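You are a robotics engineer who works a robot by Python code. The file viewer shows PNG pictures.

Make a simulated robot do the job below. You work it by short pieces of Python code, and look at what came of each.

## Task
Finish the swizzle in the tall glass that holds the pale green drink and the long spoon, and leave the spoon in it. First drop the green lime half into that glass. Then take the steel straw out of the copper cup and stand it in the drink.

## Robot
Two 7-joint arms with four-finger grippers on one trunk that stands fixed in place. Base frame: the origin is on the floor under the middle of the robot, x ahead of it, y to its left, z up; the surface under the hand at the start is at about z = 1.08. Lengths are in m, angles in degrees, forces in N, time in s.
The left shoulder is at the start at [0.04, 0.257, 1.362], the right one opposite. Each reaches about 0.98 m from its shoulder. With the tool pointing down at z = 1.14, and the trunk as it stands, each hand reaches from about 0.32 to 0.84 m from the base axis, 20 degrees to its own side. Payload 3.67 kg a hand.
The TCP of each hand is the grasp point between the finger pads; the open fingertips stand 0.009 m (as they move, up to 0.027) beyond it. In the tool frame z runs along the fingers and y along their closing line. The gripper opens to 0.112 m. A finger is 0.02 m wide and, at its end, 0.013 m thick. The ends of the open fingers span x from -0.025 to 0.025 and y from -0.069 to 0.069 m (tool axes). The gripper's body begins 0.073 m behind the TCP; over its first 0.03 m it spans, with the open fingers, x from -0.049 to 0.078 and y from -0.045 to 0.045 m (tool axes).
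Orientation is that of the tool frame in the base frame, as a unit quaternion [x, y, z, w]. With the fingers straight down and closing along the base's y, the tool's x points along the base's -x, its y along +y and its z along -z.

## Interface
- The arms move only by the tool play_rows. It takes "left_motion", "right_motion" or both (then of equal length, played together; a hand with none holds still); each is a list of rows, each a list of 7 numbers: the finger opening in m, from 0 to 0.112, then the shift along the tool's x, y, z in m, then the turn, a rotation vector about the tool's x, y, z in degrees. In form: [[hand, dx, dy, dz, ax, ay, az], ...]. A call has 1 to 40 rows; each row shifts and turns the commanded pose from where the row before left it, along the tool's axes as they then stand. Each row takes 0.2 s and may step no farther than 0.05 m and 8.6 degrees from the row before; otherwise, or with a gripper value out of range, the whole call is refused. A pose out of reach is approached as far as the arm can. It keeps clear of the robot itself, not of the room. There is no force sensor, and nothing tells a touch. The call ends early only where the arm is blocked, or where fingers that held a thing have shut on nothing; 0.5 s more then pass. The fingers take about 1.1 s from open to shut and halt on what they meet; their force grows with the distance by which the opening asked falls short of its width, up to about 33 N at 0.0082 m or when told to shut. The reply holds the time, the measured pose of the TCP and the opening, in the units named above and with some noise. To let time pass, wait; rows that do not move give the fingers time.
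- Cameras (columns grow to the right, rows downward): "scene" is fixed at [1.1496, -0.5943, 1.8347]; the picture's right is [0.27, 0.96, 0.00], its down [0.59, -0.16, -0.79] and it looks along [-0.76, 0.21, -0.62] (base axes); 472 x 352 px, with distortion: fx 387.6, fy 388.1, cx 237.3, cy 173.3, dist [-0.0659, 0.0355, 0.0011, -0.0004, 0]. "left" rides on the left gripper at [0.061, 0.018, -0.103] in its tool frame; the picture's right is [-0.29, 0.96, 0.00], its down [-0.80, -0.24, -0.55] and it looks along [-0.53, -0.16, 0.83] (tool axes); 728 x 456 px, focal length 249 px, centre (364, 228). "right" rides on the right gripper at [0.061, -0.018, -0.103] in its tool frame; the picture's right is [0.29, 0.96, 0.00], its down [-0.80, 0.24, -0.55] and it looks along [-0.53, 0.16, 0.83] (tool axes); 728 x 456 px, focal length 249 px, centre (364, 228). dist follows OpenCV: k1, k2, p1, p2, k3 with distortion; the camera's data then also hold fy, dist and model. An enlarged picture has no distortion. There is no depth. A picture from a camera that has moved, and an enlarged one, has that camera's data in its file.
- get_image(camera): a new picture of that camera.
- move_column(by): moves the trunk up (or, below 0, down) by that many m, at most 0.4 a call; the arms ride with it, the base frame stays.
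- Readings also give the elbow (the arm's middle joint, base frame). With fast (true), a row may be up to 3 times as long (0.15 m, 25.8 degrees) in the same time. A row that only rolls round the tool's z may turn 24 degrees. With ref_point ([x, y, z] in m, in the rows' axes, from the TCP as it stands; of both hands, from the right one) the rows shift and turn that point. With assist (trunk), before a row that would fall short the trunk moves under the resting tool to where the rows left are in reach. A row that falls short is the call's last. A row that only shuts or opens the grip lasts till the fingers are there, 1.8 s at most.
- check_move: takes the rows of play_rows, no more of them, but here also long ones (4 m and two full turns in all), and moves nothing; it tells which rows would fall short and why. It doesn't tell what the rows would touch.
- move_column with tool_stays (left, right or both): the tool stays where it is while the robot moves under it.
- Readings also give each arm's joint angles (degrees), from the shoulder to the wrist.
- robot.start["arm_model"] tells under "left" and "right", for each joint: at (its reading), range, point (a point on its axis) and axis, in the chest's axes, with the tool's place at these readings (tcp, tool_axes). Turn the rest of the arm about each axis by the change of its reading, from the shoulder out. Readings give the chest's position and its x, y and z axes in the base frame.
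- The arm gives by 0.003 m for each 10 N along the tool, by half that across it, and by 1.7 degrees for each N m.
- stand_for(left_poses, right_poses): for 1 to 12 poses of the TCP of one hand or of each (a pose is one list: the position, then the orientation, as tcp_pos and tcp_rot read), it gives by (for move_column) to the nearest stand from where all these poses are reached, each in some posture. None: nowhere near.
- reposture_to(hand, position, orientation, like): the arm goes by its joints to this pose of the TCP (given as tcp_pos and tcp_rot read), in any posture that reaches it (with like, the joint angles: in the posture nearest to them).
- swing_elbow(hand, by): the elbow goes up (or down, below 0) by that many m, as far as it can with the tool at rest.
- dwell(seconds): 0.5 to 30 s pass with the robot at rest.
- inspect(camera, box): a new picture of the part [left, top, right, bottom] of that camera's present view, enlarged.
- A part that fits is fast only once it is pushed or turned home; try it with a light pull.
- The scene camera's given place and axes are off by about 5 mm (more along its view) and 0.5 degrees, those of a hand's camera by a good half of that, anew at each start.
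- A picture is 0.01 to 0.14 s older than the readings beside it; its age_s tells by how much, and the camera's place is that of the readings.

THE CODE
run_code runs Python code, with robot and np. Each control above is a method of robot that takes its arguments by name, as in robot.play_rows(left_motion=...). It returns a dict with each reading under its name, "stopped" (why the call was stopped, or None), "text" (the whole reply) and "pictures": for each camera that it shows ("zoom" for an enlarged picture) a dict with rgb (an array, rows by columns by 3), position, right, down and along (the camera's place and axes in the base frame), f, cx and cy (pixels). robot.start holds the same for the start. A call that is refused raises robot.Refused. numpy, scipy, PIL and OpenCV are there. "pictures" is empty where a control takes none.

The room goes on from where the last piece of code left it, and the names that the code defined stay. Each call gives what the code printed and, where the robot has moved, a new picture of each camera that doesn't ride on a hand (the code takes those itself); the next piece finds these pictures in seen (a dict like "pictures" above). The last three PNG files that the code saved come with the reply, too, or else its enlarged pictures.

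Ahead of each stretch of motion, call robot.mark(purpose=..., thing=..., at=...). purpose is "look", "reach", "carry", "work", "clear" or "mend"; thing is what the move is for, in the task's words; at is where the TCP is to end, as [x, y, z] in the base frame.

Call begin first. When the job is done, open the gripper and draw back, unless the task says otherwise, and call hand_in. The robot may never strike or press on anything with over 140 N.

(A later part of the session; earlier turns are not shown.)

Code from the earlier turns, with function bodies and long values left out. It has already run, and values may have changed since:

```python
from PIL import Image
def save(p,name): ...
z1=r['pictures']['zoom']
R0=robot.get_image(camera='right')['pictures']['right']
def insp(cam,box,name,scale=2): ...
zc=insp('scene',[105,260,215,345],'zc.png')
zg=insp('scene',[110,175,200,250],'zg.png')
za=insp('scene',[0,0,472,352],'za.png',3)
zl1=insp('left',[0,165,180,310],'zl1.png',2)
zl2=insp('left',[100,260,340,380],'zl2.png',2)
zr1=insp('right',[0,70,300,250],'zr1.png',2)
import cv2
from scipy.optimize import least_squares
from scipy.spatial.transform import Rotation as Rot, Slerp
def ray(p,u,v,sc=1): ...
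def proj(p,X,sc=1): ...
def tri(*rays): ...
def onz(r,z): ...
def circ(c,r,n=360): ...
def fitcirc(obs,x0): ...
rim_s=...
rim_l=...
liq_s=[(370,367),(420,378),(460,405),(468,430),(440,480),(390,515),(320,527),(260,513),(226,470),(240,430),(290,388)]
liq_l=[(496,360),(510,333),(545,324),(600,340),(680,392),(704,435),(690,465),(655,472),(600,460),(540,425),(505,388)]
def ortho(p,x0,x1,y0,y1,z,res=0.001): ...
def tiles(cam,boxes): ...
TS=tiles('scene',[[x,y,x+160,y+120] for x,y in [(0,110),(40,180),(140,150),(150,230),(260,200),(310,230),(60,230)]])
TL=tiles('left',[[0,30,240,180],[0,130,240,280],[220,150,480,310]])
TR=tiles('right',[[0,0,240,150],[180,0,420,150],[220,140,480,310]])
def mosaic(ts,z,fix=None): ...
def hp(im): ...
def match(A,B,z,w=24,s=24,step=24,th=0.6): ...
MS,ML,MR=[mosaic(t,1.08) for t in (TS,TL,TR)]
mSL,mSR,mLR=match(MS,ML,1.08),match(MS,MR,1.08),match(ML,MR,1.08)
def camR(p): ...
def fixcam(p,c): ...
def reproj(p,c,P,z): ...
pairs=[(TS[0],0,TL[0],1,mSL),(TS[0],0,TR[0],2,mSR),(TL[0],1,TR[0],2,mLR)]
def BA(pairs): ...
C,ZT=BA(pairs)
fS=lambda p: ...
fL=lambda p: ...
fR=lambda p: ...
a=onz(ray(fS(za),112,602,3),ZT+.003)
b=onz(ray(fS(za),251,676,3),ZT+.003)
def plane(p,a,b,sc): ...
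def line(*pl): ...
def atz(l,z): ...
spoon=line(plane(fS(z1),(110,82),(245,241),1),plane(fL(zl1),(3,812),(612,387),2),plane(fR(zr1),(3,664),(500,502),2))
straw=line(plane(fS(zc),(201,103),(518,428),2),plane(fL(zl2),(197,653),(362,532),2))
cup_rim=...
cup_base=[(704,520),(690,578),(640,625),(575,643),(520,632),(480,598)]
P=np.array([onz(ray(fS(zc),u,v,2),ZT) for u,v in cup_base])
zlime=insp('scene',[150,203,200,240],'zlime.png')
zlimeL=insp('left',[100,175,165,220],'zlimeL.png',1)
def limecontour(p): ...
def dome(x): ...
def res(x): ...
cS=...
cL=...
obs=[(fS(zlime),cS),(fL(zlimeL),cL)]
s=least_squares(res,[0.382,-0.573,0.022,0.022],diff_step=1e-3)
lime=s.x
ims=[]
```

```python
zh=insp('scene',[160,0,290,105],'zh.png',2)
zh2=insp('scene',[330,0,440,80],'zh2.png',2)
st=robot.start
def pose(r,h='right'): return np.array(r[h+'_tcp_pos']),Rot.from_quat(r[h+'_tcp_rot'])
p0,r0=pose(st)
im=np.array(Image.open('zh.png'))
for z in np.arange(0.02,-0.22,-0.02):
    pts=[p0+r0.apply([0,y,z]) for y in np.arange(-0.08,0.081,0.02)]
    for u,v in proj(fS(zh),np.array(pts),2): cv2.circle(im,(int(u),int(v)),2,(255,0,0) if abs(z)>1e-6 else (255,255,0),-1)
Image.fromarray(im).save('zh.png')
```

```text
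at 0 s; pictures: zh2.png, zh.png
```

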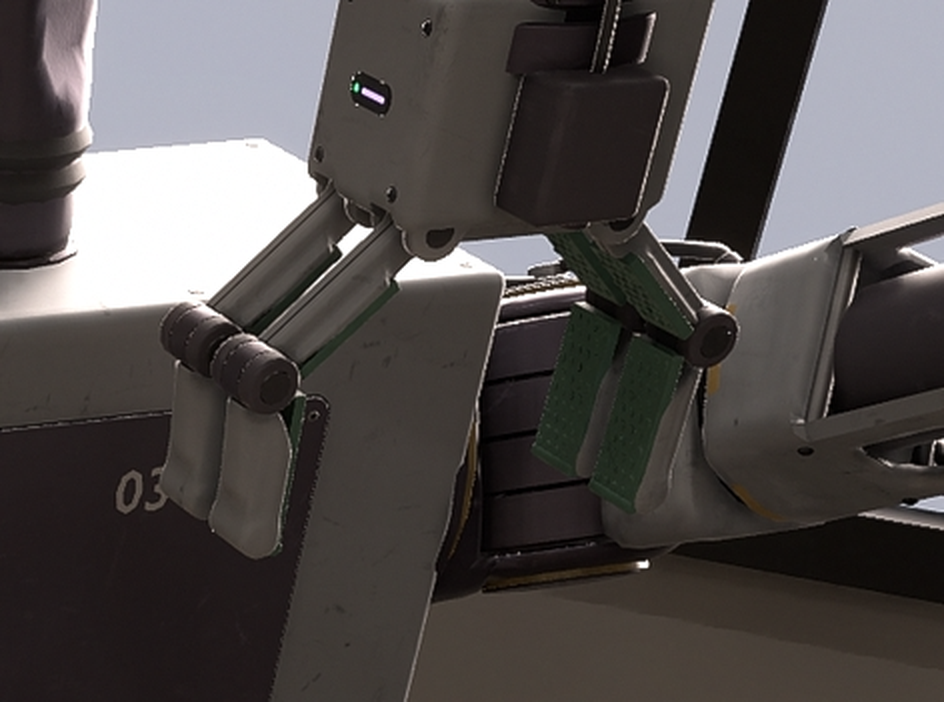

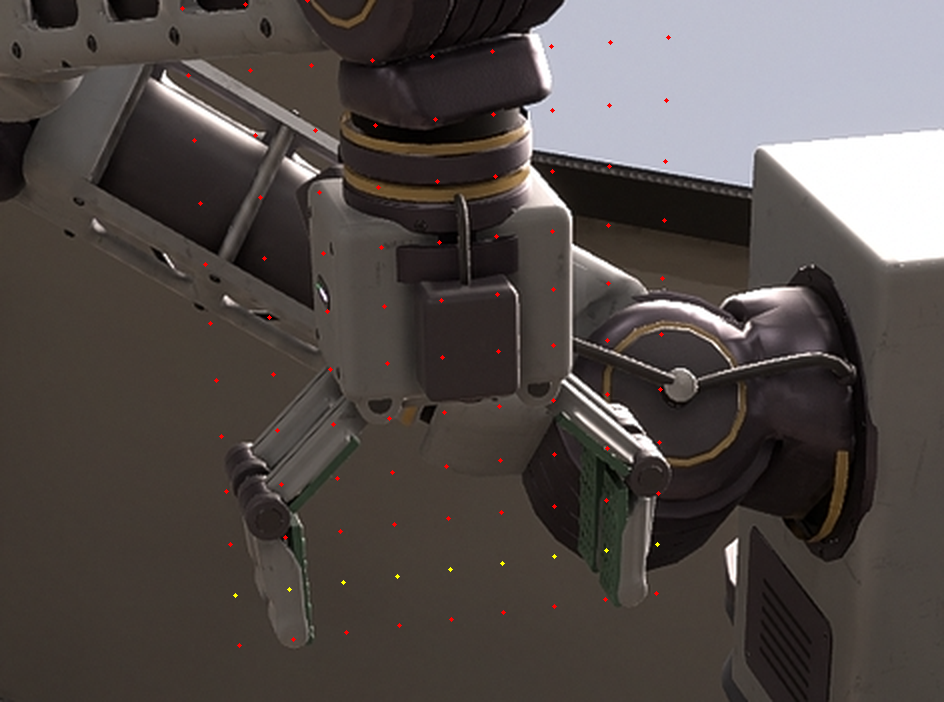

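```python
from scipy.special import comb
G=np.array([0.4129,-0.6557]); ZR=1.2333
u=np.r_[spoon[1][:2],0]; u/=np.linalg.norm(u); up=np.array([0,0,1.]); v=np.cross(up,u); print(u,v)
print('bottle',onz(ray(fS(za),231,617,3),ZT), [onz(ray(fS(za),197,525,3),z) for z in (1.19,1.2,1.21)])
def frame(x,z):
    z=np.array(z,float); z/=np.linalg.norm(z); x=np.array(x,float); x=x-z*(x@z); x/=np.linalg.norm(x)
    return Rot.from_matrix(np.c_[x,np.cross(z,x),z])
def bez(P,t):
    P=np.array(P); n=len(P)-1
    return sum(comb(n,i)*(t**i*(1-t)**(n-i))[:,None]*P[i] for i in range(n+1))
def ease(n,a=0.3):
    t=np.linspace(0,1,2001); w=np.minimum(1,np.minimum(t,1-t)/a); w=np.sin(w*np.pi/2)+0.05; s=np.cumsum(w); s=(s-s[0])/(s[-1]-s[0])
    return np.interp(np.arange(1,n+1)/n,t,s)
def sm(s,a,b):
    t=np.clip((s-a)/(b-a),0,1); return t if (a==0 and b==1) else 0.5*t+0.5*t*t*(3-2*t)
def path(P,Ra,Rb,n,g0,g1,rw=(0,1),gw=(0,1)):
    s=ease(n); pos=bez(P,s); rots=Slerp([0,1],Rot.concatenate([Ra,Rb]))(sm(s,*rw)); g=g0+(g1-g0)*sm(s,*gw)
    return [(pos[i],rots[i],float(g[i])) for i in range(n)]
def torows(p,R,pts):
    rows=[]
    for q,Q,g in pts:
        rows.append([g,*R.inv().apply(q-p),*(R.inv()*Q).as_rotvec(degrees=True)]); p,R=q,Q
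    a=np.array(rows); print('rows',len(a),'max step',np.linalg.norm(a[:,1:4],axis=1).max().round(4),np.linalg.norm(a[:,4:],axis=1).max().round(2))
    return a.tolist()
tilt=Rot.from_euler('y',-4,degrees=True)
Rg=frame(-u,-up)*tilt
pg=np.r_[lime[:2],ZT+0.0022]-Rg.apply([0,0,0.0266])
ppre=pg+0.04*up-0.010*u
Rrel=frame(up,v)*tilt
prel=np.r_[G,1.263]-0.0045*v-Rrel.apply([0,0,0.029])
sd=straw[1]; stop_=np.array([0.6723,-0.6805,1.2623]); ap=np.cross(up,sd); ap/=np.linalg.norm(ap); print(ap)
Rs=frame(sd,ap); ps=stop_-0.02*sd-0.01*ap
print(pg,ppre,prel,ps)
pts1=path([p0,ppre+0.13*up-0.03*u,ppre],r0,Rg,13,0.112,0.068,gw=(0,0.9))
rows1=torows(p0,r0,pts1)
allr=torows(p0,r0,pts1+[(pg,Rg,.068),(pg+0.14*up-0.05*u,Rg,.068),(prel,Rrel,.068),(prel-0.06*u+0.03*up,Rrel,.068),(ps-0.06*ap,Rs,.04),(ps,Rs,.04),(ps+0.2*up,frame(up,ap),.04),(np.r_[G,1.44],frame(up,ap),.04),(np.r_[G,1.27],frame(up,ap),.04)])
print(robot.check_move(right_motion=allr)['text'])
```

```text
[ 0.3611 -0.9325  0.    ] [ 0.9325  0.3611 -0.    ]
bottle [ 0.242 -0.845  1.078] [array([ 0.2379, -0.8466,  1.19  ]), array([ 0.2521, -0.8427,  1.2   ]), array([ 0.2663, -0.8388,  1.21  ])]
[ 0.9266 -0.376   0.    ]
[ 0.3826 -0.5718  1.1068] [ 0.379  -0.5625  1.1468] [ 0.3817 -0.6678  1.265 ] [ 0.6664 -0.6685  1.2444]
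rows 13 max step 0.0354 6.7
rows 22 max step 0.2581 120.0
every row is in reach
at 0 s; pictures: scene
```

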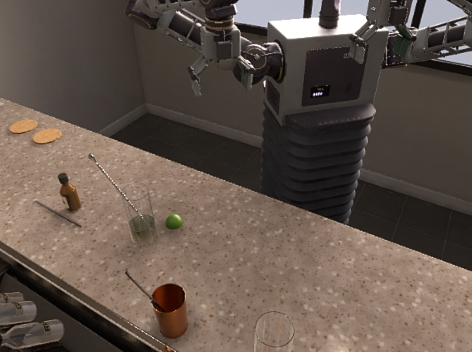

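```python
robot.mark(purpose='reach',thing='green lime half',at=pg.tolist())
r=robot.play_rows(right_motion=rows1); print(r['text'])
cmd=(ppre,Rg)
p,R=pose(r); print(p-ppre,(Rg.inv()*R).as_rotvec(degrees=True))
R1=robot.get_image(camera='right')['pictures']['right']
im=cv2.resize(R1['rgb'],None,fx=2,fy=2,interpolation=cv2.INTER_CUBIC)
cv2.polylines(im,[cv2.convexHull(proj(fR(R1),dome(lime),2).astype(np.float32)).astype(np.int32)],True,(255,0,0),1)
Image.fromarray(im).save('r1.png')
zs=insp('scene',[90,110,260,250],'zs.png',2)
```

```text
clock: 3.7
left_tcp_pos: [0.3518, -0.0261, 1.4865]
left_tcp_rot: [0.0, 1.0, 0.001, -0.001]
left_grip_width: 0.1119
left_joint angles: [117.3, 17.9, -67.1, 98.4, -56.8, 114.0, -86.8]
left_elbow: [0.3374, 0.3354, 1.5328]
right_tcp_pos: [0.377, -0.5637, 1.1493]
right_tcp_rot: [0.564, 0.825, -0.021, 0.03]
right_grip_width: 0.0694
right_joint angles: [23.6, 121.6, -40.0, 119.6, -74.1, 65.1, -101.2]
right_elbow: [-0.0048, -0.5676, 1.5237]
right joints allow a turn about the tool's z of: [290.0, -70.0]
trunk travel left (down, up): [-0.482, 0.031]
chest position: [0.0039, -0.0033, 1.3613]
chest axes: [[1.0, 0.0, -0.0032], [0.0, 1.0, 0.0021], [0.0032, -0.0021, 1.0]]
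[-0.002  -0.0012  0.0025] [ 0.038  -0.1969 -0.1187]
at 4 s; pictures: scene, r1.png, zs.png
```

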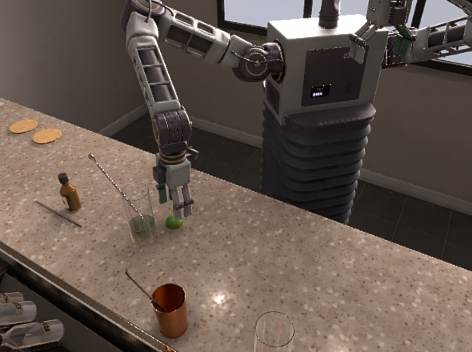

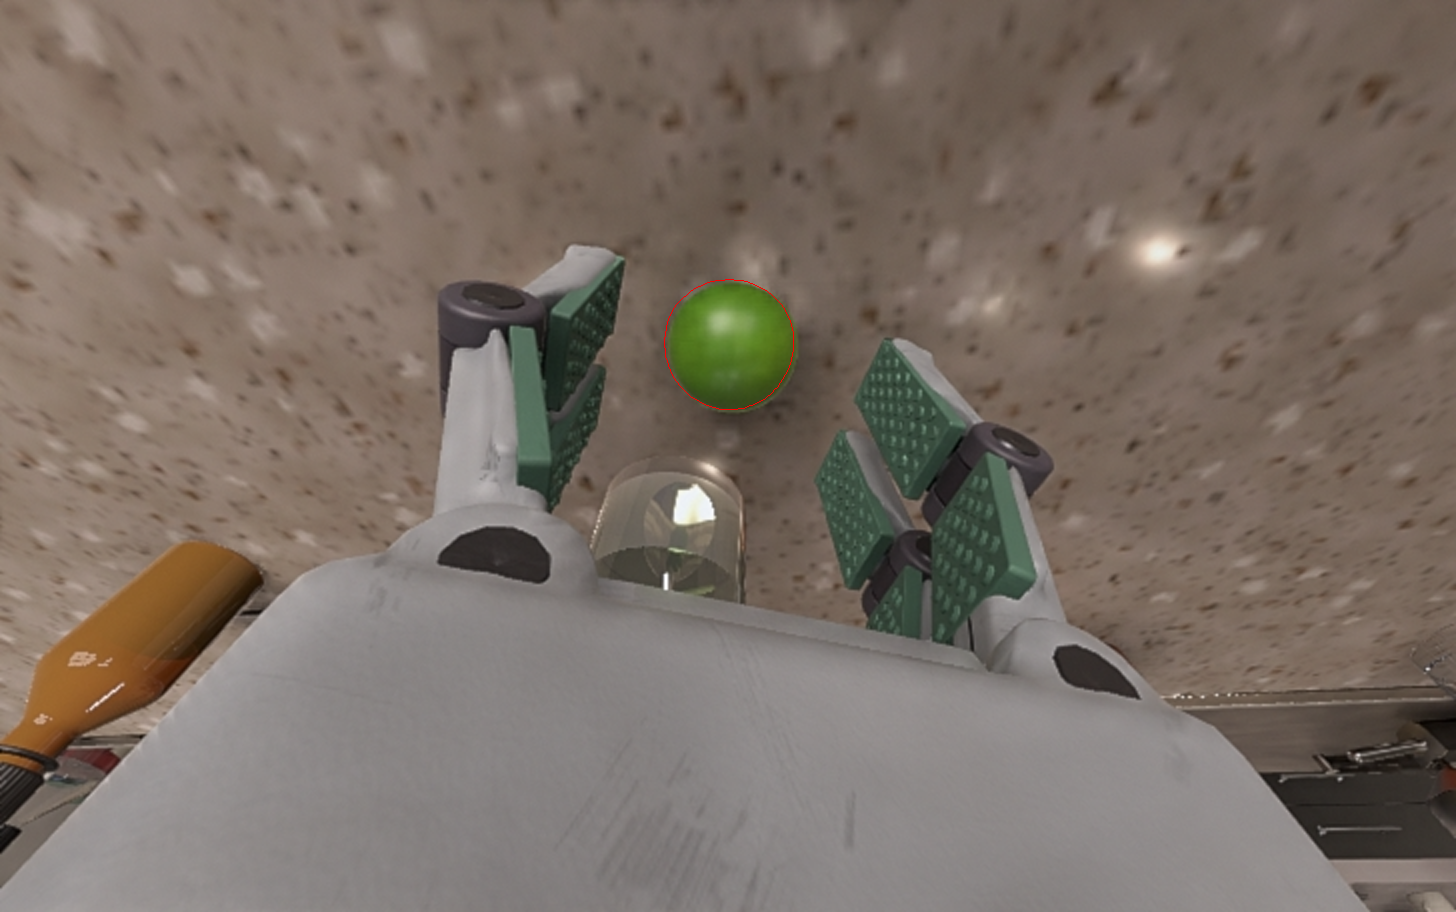

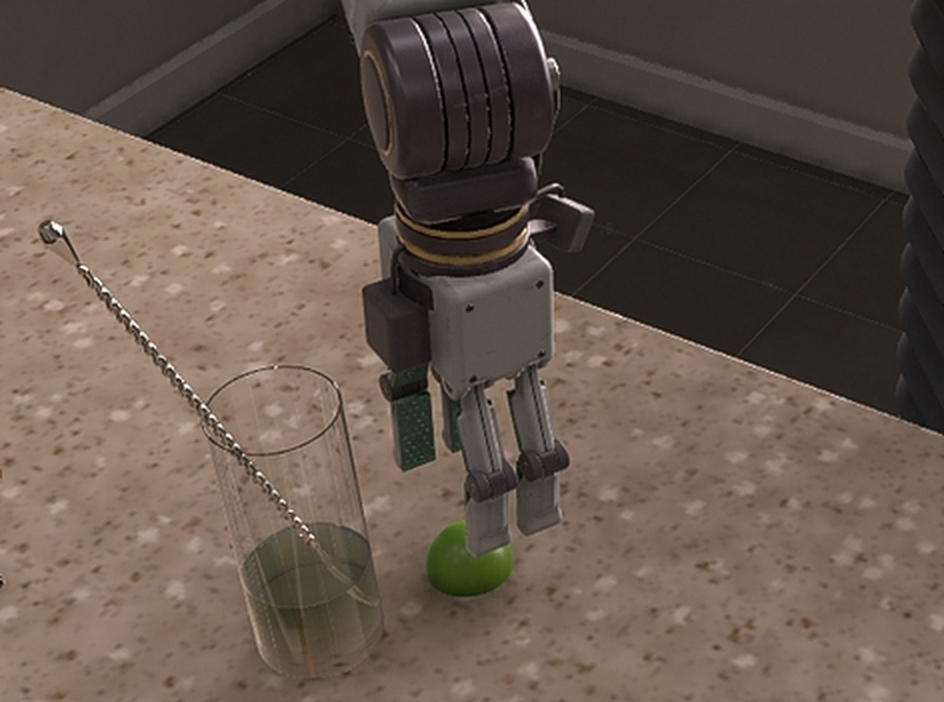

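```python
rr=robot.get_image(camera='right'); print(rr['text'][:600]); R1=rr['pictures']['right']
zf=insp('right',[260,100,500,250],'zf.png',2)
zf2=insp('scene',[145,185,205,235],'zf2.png',2)
TR1=tiles('right',[[0,0,364,228],[364,0,728,228],[182,0,546,130],[500,150,728,330]])
MR1=mosaic(TR1,1.08)
mSR1=match(MS,MR1,1.08); mLR1=match(ML,MR1,1.08)
pairs+= [(TS[0],0,TR1[0],2,mSR1),(TL[0],1,TR1[0],2,mLR1)]
C2,ZT2=BA(pairs)
print([t['position'] for t in TR1], [t['position'] for t in TR])
```

```text
taken
0 1 305 [0.0001 0.0001] [-0. -0.]
0 2 294 [0.0001 0.0001] [ 0. -0.]
1 2 239 [0.0001 0.0001] [0. 0.]
0 2 35 [0.0002 0.0002] [0.0001 0.    ]
1 2 18 [0.0002 0.0003] [ 0.0001 -0.0001]
[[-0.0332 -0.557  -0.1985]
 [ 0.0775  0.551   0.1364]
 [-0.3176 -0.0331  0.2362]] [[-0.0035  0.0021  0.0037]
 [-0.0035 -0.0003  0.0003]
 [-0.0009  0.003  -0.0001]] 1.0795079010681876
[array([ 0.3349, -0.5066,  1.2478]), array([ 0.3349, -0.5066,  1.2478]), array([ 0.3349, -0.5066,  1.2478]), array([ 0.3349, -0.5066,  1.2478])] [array([ 0.2381, -0.4315,  1.5268]), array([ 0.2381, -0.4315,  1.5268]), array([ 0.2381, -0.4315,  1.5268])]
at 4 s; pictures: zf.png, zf2.png
```

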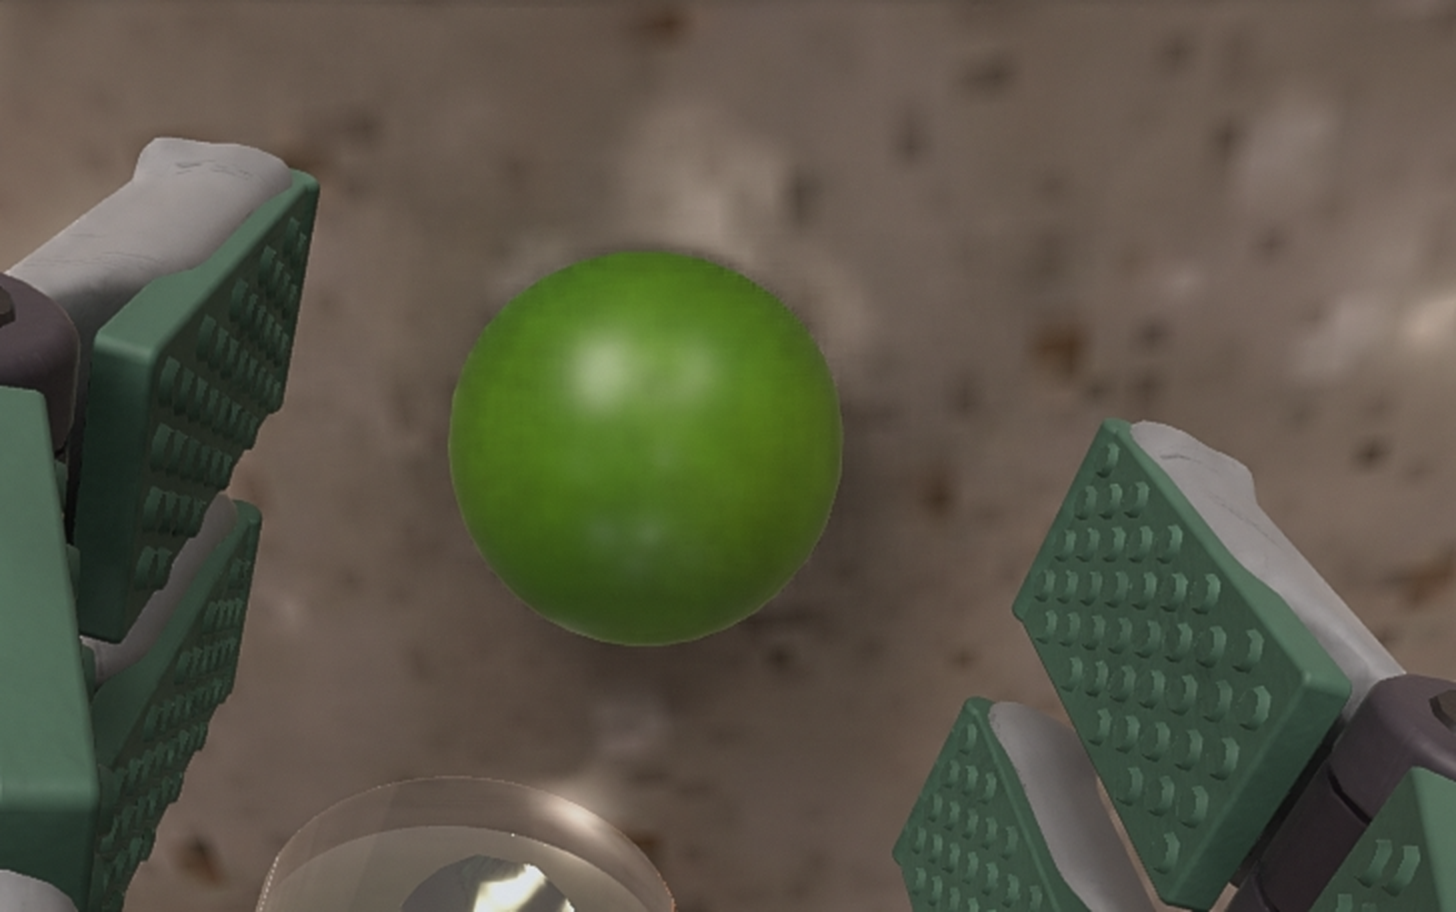

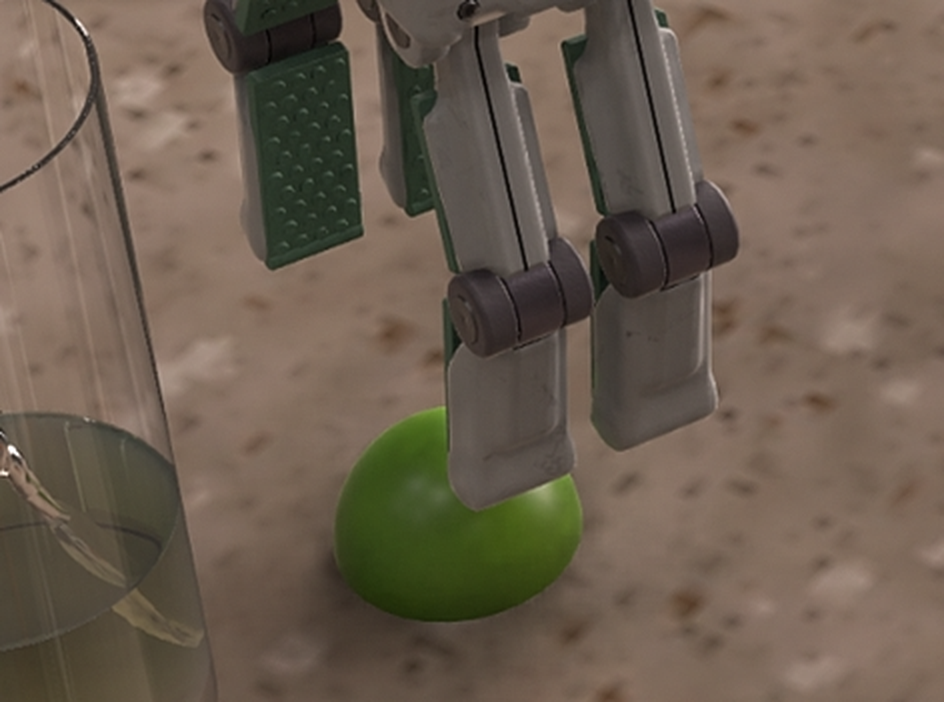

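```python
C,ZT=C2,ZT2
print(rr.keys())
cR=(np.array([(645,251),(730,270),(800,325),(843,440),(810,555),(730,627),(645,646),(550,622),(480,555),(450,445),(480,340),(550,277)])+.5)/2-.5
obs=[(fS(zlime),cS),(fL(zlimeL),cL),(fR(zf),cR)]
s=least_squares(res,lime,diff_step=1e-3); print('lime',s.x,np.std(s.fun)); lime=s.x
rim=fitcirc([(fS(zg),2,rim_s),(fL(zl1),2,rim_l)],[0.5,-0.6,1.22,0.03])[0]; print('rim',rim); G=rim[:2]; ZR=rim[2]
spoon=line(plane(fS(z1),(110,82),(245,241),1),plane(fL(zl1),(3,812),(612,387),2),plane(fR(zr1),(3,664),(500,502),2)); print(spoon)
# tcp from camera pose
Rc=r0.inv().as_matrix()@camR(R0); pc=r0.inv().apply(R0['position']-p0); print(Rc,pc)
def tcpfrom(pic):
    R=Rot.from_matrix(camR(pic)@np.linalg.inv(Rc)); return pic['position']-R.apply(pc),R
p,R=tcpfrom(R1); print(p,R.as_quat(),p-ppre)
for a,b in [((266,268),(233,690)),((363,236),(261,515)),((409,216),(281,405))]:
    X,e=tri(ray(fS(zf2),*a,2),ray(fR(zf),*b,2)); print(X,e,R.inv().apply(X-p))
# symmetric corners from hand camera alone
for b,y in [((319,182),-1),((281,405),-1),((261,515),-1),((233,690),-1),((1105,422),1),((1014,610),1),((968,700),1),((893,855),1)]:
    o,d=ray(fR(zf),*b,2); o=R.inv().apply(o-p); d=R.inv().apply(d); print(o+d*(0.0245-o[2])/d[2])
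```

```text
dict_keys(['stopped', 'text', 'taken', 'pictures'])
lime [ 0.384  -0.5744  0.0238  0.025 ] 0.8454967244556894
rim [ 0.4137 -0.6562  1.2342  0.0319]
(array([ 0.4178, -0.6697,  1.2   ]), array([ 0.1205, -0.3114,  0.9426]))
[[ 0.2877 -0.7976 -0.5301]
 [ 0.9577  0.2416  0.1563]
 [ 0.0034 -0.5527  0.8334]] [ 0.0616 -0.02   -0.1023]
[ 0.3785 -0.5637  1.1502] [ 0.565   0.8243 -0.0203  0.0302] [-0.0005 -0.0012  0.0035]
[ 0.3538 -0.6018  1.1282] [0.0005, 0.0005] [-0.025  -0.0368  0.0239]
[ 0.3469 -0.5833  1.1265] [0.0002, 0.0002] [-0.0052 -0.0365  0.0242]
[ 0.3429 -0.5736  1.1257] [0.0002, 0.0002] [ 0.0053 -0.0367  0.0242]
[ 0.0248 -0.0366  0.0245]
[ 0.0054 -0.0366  0.0245]
[-0.0056 -0.0367  0.0245]
[-0.0249 -0.0365  0.0245]
[0.0246 0.0336 0.0245]
[0.0052 0.0337 0.0245]
[-0.0053  0.0335  0.0245]
[-0.0253  0.0336  0.0245]
at 4 s; pictures: none, as the robot has not moved
```

```python
pc=np.array([0.0616,-0.0185,-0.1023])
p,R=tcpfrom(R1)
pg=np.r_[lime[:2],ZT+0.0024]-Rg.apply([0,0,0.0263]); print(p,pg)
pts=path([p,pg+0.02*up,pg],R,R,4,0.068,0.068)+[(pg,R,0.042)]
rows=torows(p,R,pts); rows[-1][1:]=[0]*6
robot.mark(purpose='reach',thing='green lime half',at=pg.tolist())
r=robot.play_rows(right_motion=rows)
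def show(r): print({k:r[k] for k in ('stopped','clock','right_tcp_pos','right_tcp_rot','right_grip_width','right_joint angles','right_elbow')})
show(r)
zf=insp('right',[260,100,500,250],'zf.png',2)
zf2=insp('scene',[140,190,205,245],'zf2.png',2)
print(tcpfrom(zf)[0]-pg)
```

```text
[ 0.3771 -0.5642  1.1503] [ 0.3834 -0.5727  1.1081]
rows 5 max step 0.0142 0.0
{'stopped': None, 'clock': 6.5, 'right_tcp_pos': [0.3826, -0.5715, 1.108], 'right_tcp_rot': [0.564, 0.825, -0.02, 0.03], 'right_grip_width': 0.0428, 'right_joint angles': [20.3, 117.7, -41.4, 117.3, -78.1, 61.8, -100.4], 'right_elbow': [0.0103, -0.5762, 1.5066]}
[ 0.0011 -0.0005  0.0025]
at 7 s; pictures: scene, zf.png, zf2.png
```

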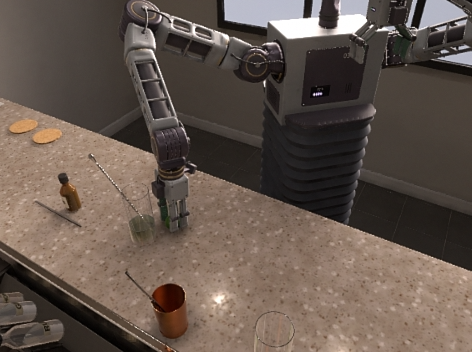

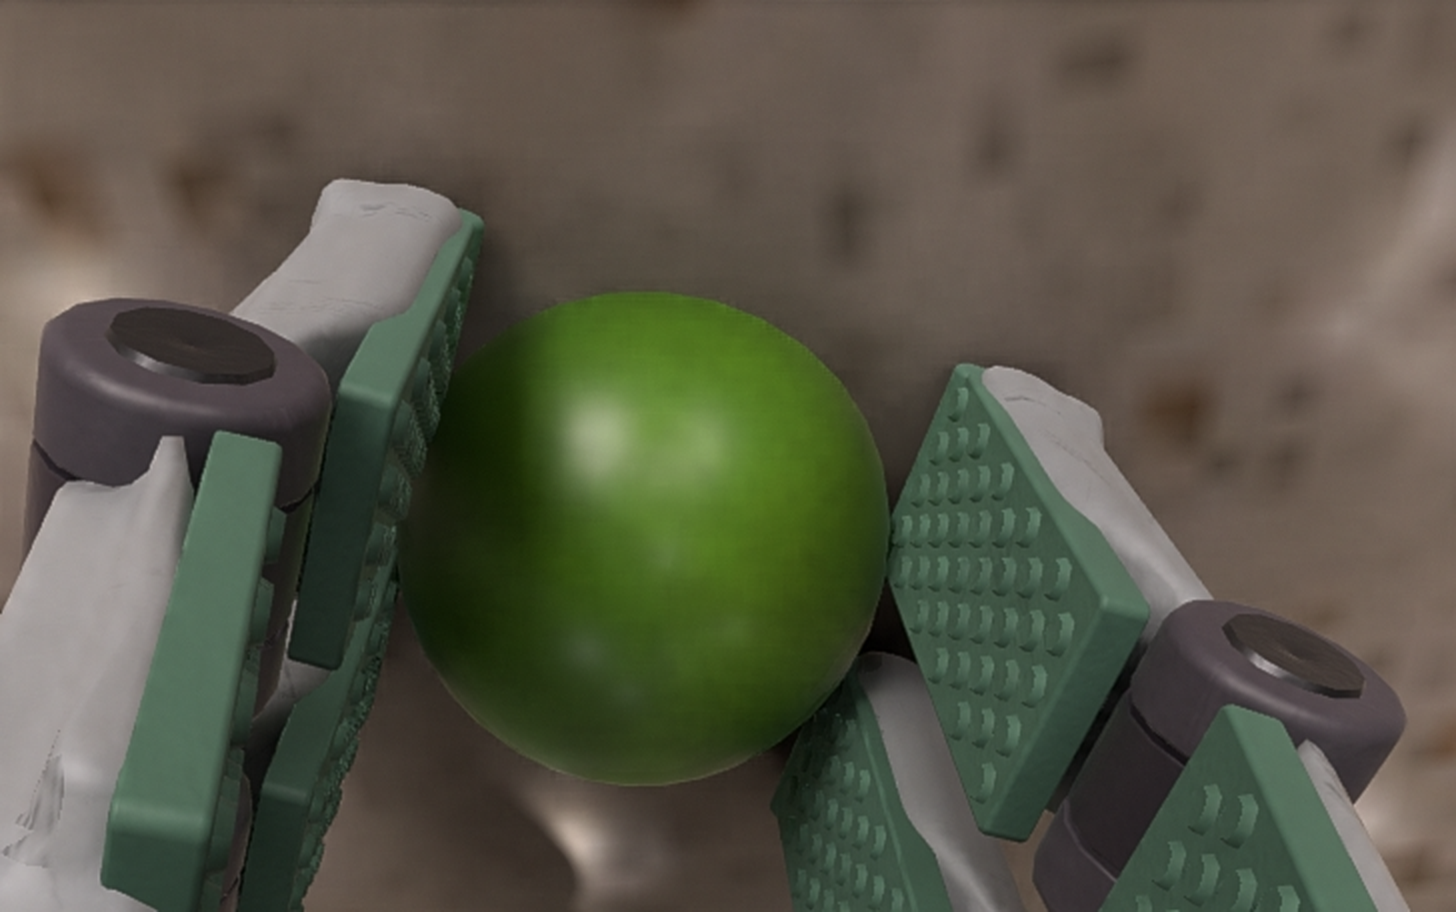

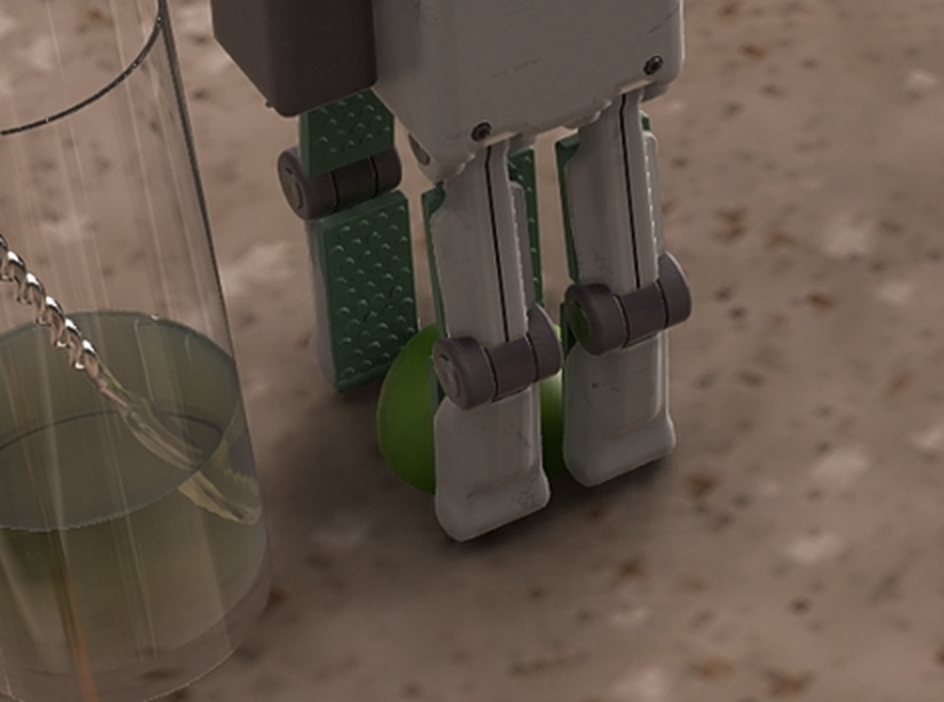

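```python
def toolcam(pic):
    q=dict(pic); q['position']=pc.copy(); q['right'],q['down'],q['along']=Rc.T
    return fR(q)
tz=toolcam(zf)
for b in [(484,222),(955,365),(887,535),(771,805)]:
    print(onz(ray(tz,*b,2),0.0263))
def dome_t(x,Rl=tilt.inv()):
    a,b=np.meshgrid(np.linspace(0,2*np.pi,90),np.linspace(0,np.pi/2,30))
    return x[:3]+Rl.apply(np.c_[(lime[2]*np.cos(a)*np.cos(b)).ravel(),(lime[2]*np.sin(a)*np.cos(b)).ravel(),(-lime[3]*np.sin(b)).ravel()])
cR2=(np.array([(645,291),(740,308),(820,362),(872,445),(888,520),(868,635),(800,725),(720,772),(645,786),(560,771),(470,712),(420,640),(490,345),(560,305)])+.5)/2-.5
def res2(x):
    h=cv2.convexHull(proj(tz,dome_t(x-0.1)).astype(np.float32)); return [cv2.pointPolygonTest(h,(float(a),float(b)),True) for a,b in cR2]
s=least_squares(res2,[0.1,0.1,0.129],diff_step=1e-3); print('lime in tool',s.x-0.1,np.std(s.fun)); lt=s.x-0.1
zgrip=zf
```

```text
[ 0.0251 -0.0217  0.0263]
[0.0251 0.0208 0.0263]
[0.0082 0.0212 0.0263]
[-0.024   0.021   0.0263]
lime in tool [-0.0004 -0.0002  0.031 ] 1.0294808794102435
at 7 s; pictures: none, as the robot has not moved
```

```python
def boxpts(x0,x1,y0,y1,z0,z1,d=0.004):
    g=[np.linspace(a,b,max(2,int(abs(b-a)/d)+1)) for a,b in((x0,x1),(y0,y1),(z0,z1))]
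    return np.array(np.meshgrid(*g)).reshape(3,-1).T
def handpts(w):
    h=w/2; tip=0.0266-0.055+np.sqrt(0.055**2-(h-0.017)**2); P=[]
    for s in(-1,1):
        P+=[boxpts(-.025,.025,s*h,s*(h+.013),tip-.045,tip,0.002),boxpts(-.027,.027,s*h,s*(h+.021),tip-.058,tip-.038),boxpts(-.025,.025,s*min(h,.02),s*max(h+.02,.04),-.073,tip-.05)]
    P+=[boxpts(-.032,.032,-.045,.045,-.155,-.073,.008),boxpts(-.049,-.03,-.018,.018,-.13,-.073),boxpts(.03,.085,-.04,.01,-.14,-.09,.008),boxpts(-.036,.036,-.036,.036,-.18,-.155,.01),boxpts(-.05,.05,-.05,.05,-.27,-.18,.012)]
    return np.vstack(P)
def dcyl(P,c,r,top):
    a=np.hypot(*(P[:,:2]-c).T)-r; b=P[:,2]-top
    return np.where((a<0)&(b<0),np.maximum(a,b),np.hypot(np.maximum(a,0),np.maximum(b,0))).min()
def dseg(P,a,b):
    t=np.clip((P-a)@(b-a)/((b-a)@(b-a)),0,1); return np.linalg.norm(P-a-t[:,None]*(b-a),axis=1).min()
CUP=np.array([0.685,-0.6155])
def clear(pts,extra=None):
    for q,Q,g in pts:
        H=handpts(g)
        if extra is not None: H=np.vstack([H,extra])
        P=q+Q.apply(H)
        print(q,'glass %.3f spoon %.3f bottle %.3f cup %.3f counter %.3f'%(dcyl(P,G,.033,ZR),dseg(P,atz(spoon,1.2),atz(spoon,1.375))-.003,dcyl(P,np.array([.242,-.845]),.022,1.197),dcyl(P,CUP,.035,1.18),P[:,2].min()-ZT))
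prel=np.r_[G,ZR+0.029]-0.0045*v-Rrel.apply(lt)
plift=pg+0.03*up-0.008*u
pnear=prel+0.005*up-0.007*v-0.004*u
ptsA=path([pg,plift],Rg,Rg,3,0.042,0.042)
ptsB=path([plift,plift+0.13*up-0.025*u,pnear+0.03*up-0.05*u-0.03*v,pnear],Rg,Rrel,20,0.042,0.042)
clear(ptsA+ptsB+[(prel,Rrel,0.042),(prel,Rrel,0.056)],dome_t(lt))
torows(plift,Rg,ptsB)
robot.mark(purpose='carry',thing='green lime half',at=prel.tolist())
r=robot.play_rows(right_motion=torows(pg,Rg,ptsA)); show(r)
zf=insp('right',[260,100,500,250],'zf.png',2)
zf2=insp('scene',[140,180,215,240],'zf2.png',2)
```

```text
[ 0.3825 -0.5705  1.1168] glass 0.014 spoon 0.059 bottle 0.235 cup 0.219 counter 0.006
[ 0.3813 -0.5674  1.1295] glass 0.018 spoon 0.062 bottle 0.238 cup 0.221 counter 0.019
[ 0.3805 -0.5652  1.1381] glass 0.020 spoon 0.066 bottle 0.240 cup 0.224 counter 0.028
[ 0.3802 -0.5645  1.1424] glass 0.020 spoon 0.066 bottle 0.239 cup 0.225 counter 0.031
[ 0.3793 -0.5631  1.1521] glass 0.019 spoon 0.068 bottle 0.238 cup 0.226 counter 0.040
[ 0.3778 -0.5618  1.1663] glass 0.017 spoon 0.070 bottle 0.236 cup 0.228 counter 0.053
[ 0.3756 -0.5615  1.1831] glass 0.023 spoon 0.071 bottle 0.234 cup 0.232 counter 0.068
[ 0.3726 -0.5629  1.2006] glass 0.032 spoon 0.072 bottle 0.230 cup 0.239 counter 0.084
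[ 0.3691 -0.5663  1.2174] glass 0.027 spoon 0.075 bottle 0.222 cup 0.242 counter 0.098
[ 0.3655 -0.5714  1.2322] glass 0.023 spoon 0.075 bottle 0.213 cup 0.247 counter 0.111
[ 0.362  -0.5779  1.245 ] glass 0.023 spoon 0.072 bottle 0.204 cup 0.252 counter 0.122
[ 0.3588 -0.5857  1.2557] glass 0.019 spoon 0.067 bottle 0.194 cup 0.257 counter 0.131
[ 0.356  -0.5945  1.2645] glass 0.015 spoon 0.064 bottle 0.183 cup 0.262 counter 0.139
[ 0.3539 -0.6039  1.2713] glass 0.015 spoon 0.061 bottle 0.172 cup 0.266 counter 0.146
[ 0.3526 -0.6138  1.2763] glass 0.017 spoon 0.056 bottle 0.158 cup 0.269 counter 0.152
[ 0.3524 -0.6239  1.2795] glass 0.018 spoon 0.049 bottle 0.144 cup 0.272 counter 0.157
[ 0.3534 -0.634   1.281 ] glass 0.018 spoon 0.042 bottle 0.128 cup 0.273 counter 0.161
[ 0.3558 -0.6436  1.2807] glass 0.016 spoon 0.035 bottle 0.108 cup 0.272 counter 0.163
[ 0.3594 -0.6521  1.2791] glass 0.014 spoon 0.028 bottle 0.090 cup 0.270 counter 0.165
[ 0.3638 -0.659   1.2765] glass 0.013 spoon 0.022 bottle 0.075 cup 0.267 counter 0.159
[ 0.3681 -0.6639  1.2738] glass 0.012 spoon 0.017 bottle 0.065 cup 0.263 counter 0.153
[ 0.3714 -0.6668  1.2717] glass 0.010 spoon 0.014 bottle 0.060 cup 0.259 counter 0.149
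[ 0.3728 -0.668   1.2707] glass 0.010 spoon 0.013 bottle 0.059 cup 0.258 counter 0.147
[ 0.3808 -0.6692  1.2657] glass 0.005 spoon 0.005 bottle 0.053 cup 0.249 counter 0.142
[ 0.3808 -0.6692  1.2657] glass 0.005 spoon 0.005 bottle 0.053 cup 0.249 counter 0.142
rows 20 max step 0.0179 7.57
rows 3 max step 0.0131 0.0
{'stopped': 'stopped in row 3 (right hand): the held thing left the tool; the commanded pose is now the measured one', 'clock': 8.3, 'right_tcp_pos': [0.3788, -0.563, 1.1361], 'right_tcp_rot': [0.565, 0.824, -0.02, 0.029], 'right_grip_width': 0.0421, 'right_joint angles': [22.4, 120.2, -40.1, 119.1, -75.4, 64.2, -100.4], 'right_elbow': [0.002, -0.568, 1.519]}
at 8 s; pictures: scene, zf.png, zf2.png
```

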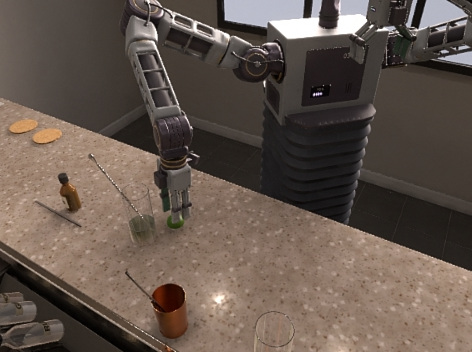

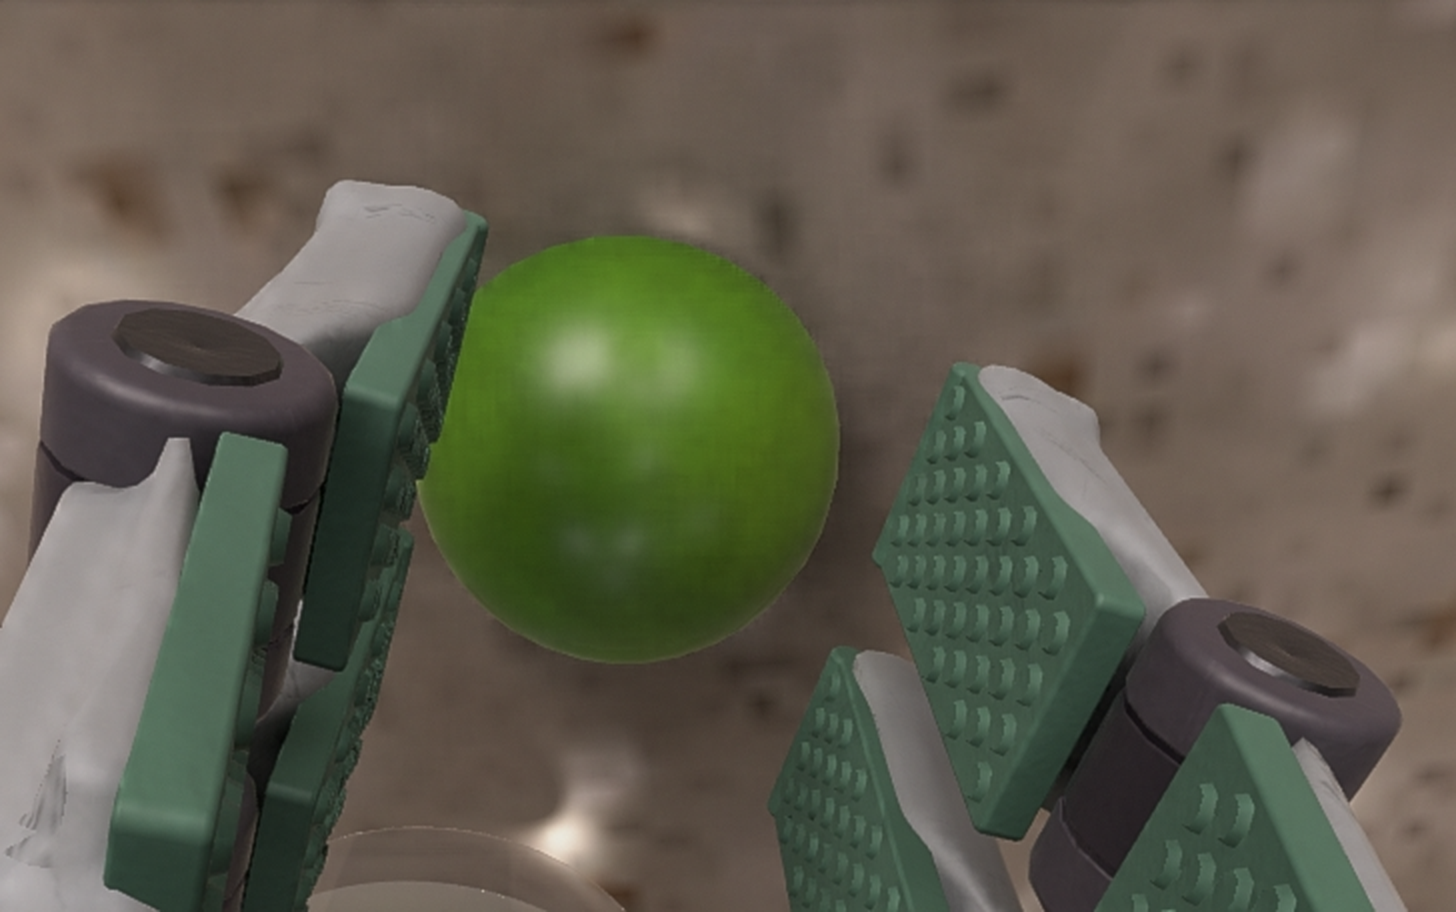

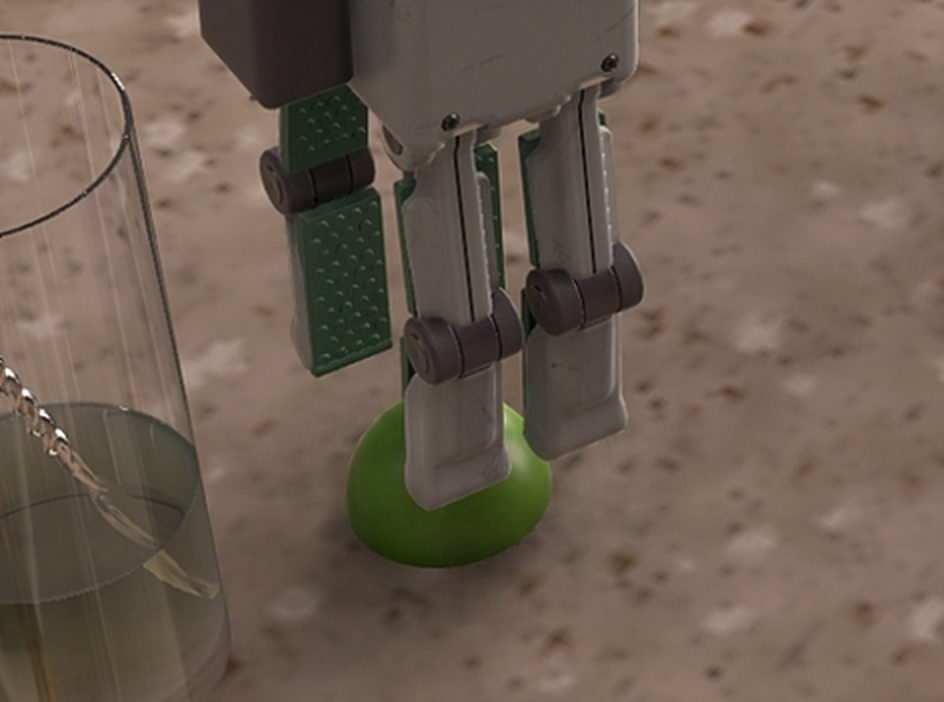

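```python
zold=robot.inspect(camera='scene',box=[140,190,205,245])['pictures']['zoom']
def avgpose(n=12):
    ps_=[tcpfrom(robot.get_image(camera='right')['pictures']['right']) for _ in range(n)]
    P=np.array([a for a,b in ps_]); print('std',P.std(0)); return P.mean(0),Rot.concatenate([b for a,b in ps_]).mean()
p,R=avgpose(4); print(p,R.as_quat())
# locate hand camera against the counter pattern
def locate(boxes=([0,0,364,228],[364,0,728,228],[182,0,546,130],[500,150,728,330]),ts=None,th=0.5):
    ts=ts or tiles('right',boxes); M=mosaic(ts,ZT,fR); t=fR(ts[0])
    m=np.vstack([x for x in (match(Mref,M,ZT,w=14,s=10,step=10,th=th) for Mref in (MS2,ML2)) if len(x)])
    def f(c):
        e=(reproj(t,c,m[:,3:],ZT)-m[:,:3])[:,:2].ravel()/0.0004
        return np.r_[np.sign(e)*np.sqrt(np.log1p(e*e)),c[:3]/0.002,c[3:]/0.002]
    c=least_squares(f,np.zeros(6),x_scale=1e-3).x
    print('matches',len(m),'res',np.median(np.abs(reproj(t,c,m[:,3:],ZT)-m[:,:3])[:,:2]),c)
    return c
MS2,ML2=mosaic(TS,ZT,fS),mosaic(TL,ZT,fL)
c=locate(); zfc=fixcam(zf,c); p,R=tcpfrom(zfc); print('now',p,(Rg.inv()*R).as_rotvec(degrees=True))
cR3=(np.array([(630,236),(720,254),(795,312),(839,430),(810,555),(730,637),(630,663),(530,636),(450,565),(420,490),(490,280),(555,248)])+.5)/2-.5
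cS3=(np.array([(402,401),(370,427),(350,465),(346,495),(358,530),(395,560),(440,568),(490,557),(530,530),(550,495),(551,470)])+.5)/2-.5
obs=[(fS(zf2),cS3),(fR(zfc),cR3)]
s=least_squares(res,lime,diff_step=1e-3); print('lime',s.x,np.std(s.fun),'was',lime); lime2=s.x
def closest_on_ray(rayy,X): o,d=rayy; return o+d*((X-o)@d)
X=p+R.apply([-.025,-.021,.0263]); print('corner now',X,closest_on_ray(ray(fS(zf2),313,376,2),X))
print('tri',tri(ray(fS(zf2),392,348,2),ray(fR(zfc),414,540,2)), R.inv().apply(tri(ray(fS(zf2),392,348,2),ray(fR(zfc),414,540,2))[0]-p))
X=np.r_[lime[:2],ZT]+Rg.apply(np.array([-.025,-.0213,.0263])-lt); print('corner then',X,closest_on_ray(ray(fS(zold),338,392,2),X))
```

```text
std [0. 0. 0.]
[ 0.3804 -0.5632  1.1369] [ 0.5645  0.8247 -0.0189  0.03  ]
matches 666 res 0.00013382840384854044 [-0.0006 -0.0017  0.0004  0.0002  0.0005 -0.0002]
now [ 0.3805 -0.5635  1.1374] [-0.0997 -0.1139  0.0227]
lime [ 0.3821 -0.5701  0.0237  0.025 ] 0.6570365489742342 was [ 0.384  -0.5744  0.0238  0.025 ]
corner now [ 0.3707 -0.5961  1.1129] [ 0.3707 -0.5964  1.1129]
tri (array([ 0.3634, -0.5778,  1.1106]), [0.0002, 0.0002]) [-0.0052 -0.0212  0.0272]
corner then [ 0.3731 -0.6046  1.0859] [ 0.3734 -0.6052  1.0856]
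at 8 s; pictures: 056_zoom.png, 057_zoom.png, 058_zoom.png
```

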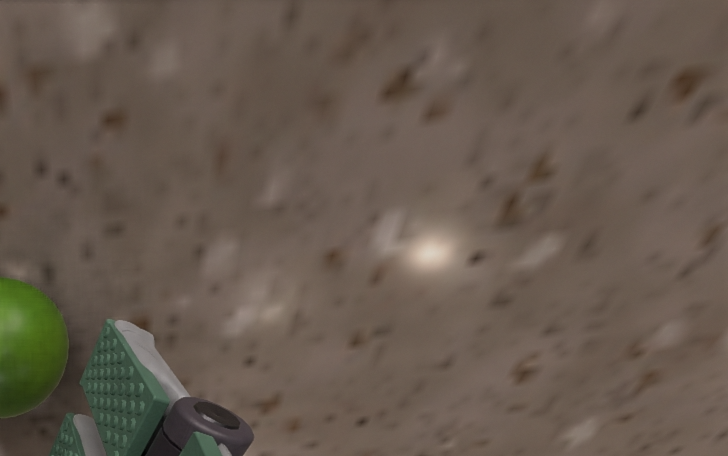

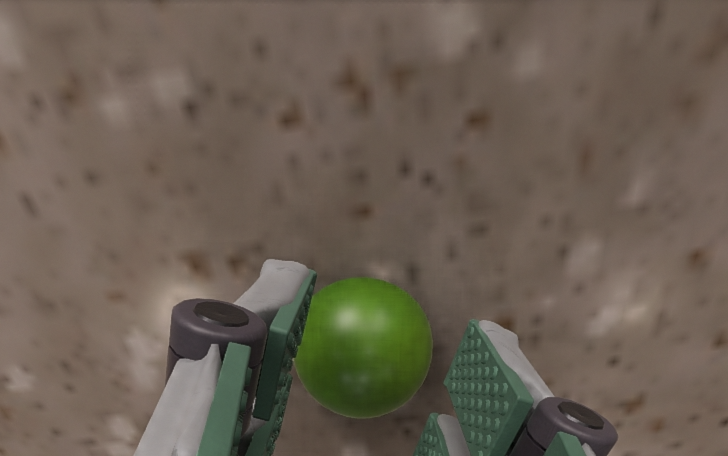

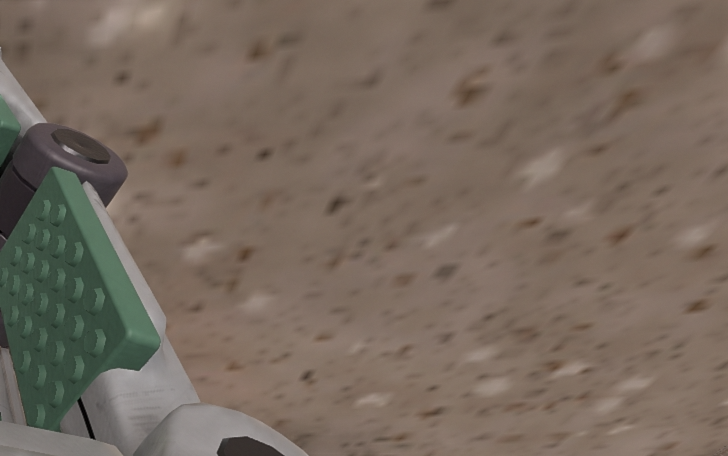

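```python
lime=lime2
Rg0=frame(-u,-up)
pg2=np.r_[lime[:2],p[2]-0.0328]
pts=path([p,pg2+0.015*up,pg2],R,Rg0,5,0.058,0.058,rw=(0,0.85))
clear(pts)
robot.mark(purpose='mend',thing='green lime half',at=pg2.tolist())
r=robot.play_rows(right_motion=torows(p,R,pts)); show(r)
c=locate()
zf=insp('right',[260,100,500,250],'zf.png',2)
zf2=insp('scene',[140,190,205,245],'zf2.png',2)
p,R=tcpfrom(fixcam(zf,c)); print('now',p,p-pg2,(Rg0.inv()*R).as_rotvec(degrees=True), 'height',p[2]-ZT)
```

```text
[ 0.3809 -0.5651  1.1329] glass 0.020 spoon 0.064 bottle 0.236 cup 0.217 counter 0.027
[ 0.3815 -0.5675  1.1245] glass 0.015 spoon 0.059 bottle 0.234 cup 0.216 counter 0.019
[ 0.3819 -0.5692  1.1162] glass 0.012 spoon 0.056 bottle 0.232 cup 0.215 counter 0.011
[ 0.382  -0.57    1.1084] glass 0.010 spoon 0.054 bottle 0.232 cup 0.215 counter 0.004
[ 0.3821 -0.5701  1.1046] glass 0.010 spoon 0.054 bottle 0.232 cup 0.215 counter -0.000
rows 5 max step 0.0088 1.47
{'stopped': None, 'clock': 9.8, 'right_tcp_pos': [0.3811, -0.5703, 1.1049], 'right_tcp_rot': [0.565, 0.825, 0.0, 0.0], 'right_grip_width': 0.0581, 'right_joint angles': [21.0, 116.3, -42.0, 115.1, -74.0, 63.7, -104.0], 'right_elbow': [0.015, -0.5811, 1.5005]}
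matches 359 res 0.00019847934827038616 [ 0.0024 -0.0032  0.0006 -0.0003  0.0011 -0.0011]
now [ 0.3816 -0.5704  1.1066] [-0.0005 -0.0003  0.002 ] [-0.099   0.106  -0.0033] height 0.027112433349875786
at 10 s; pictures: scene, zf.png, zf2.png
```

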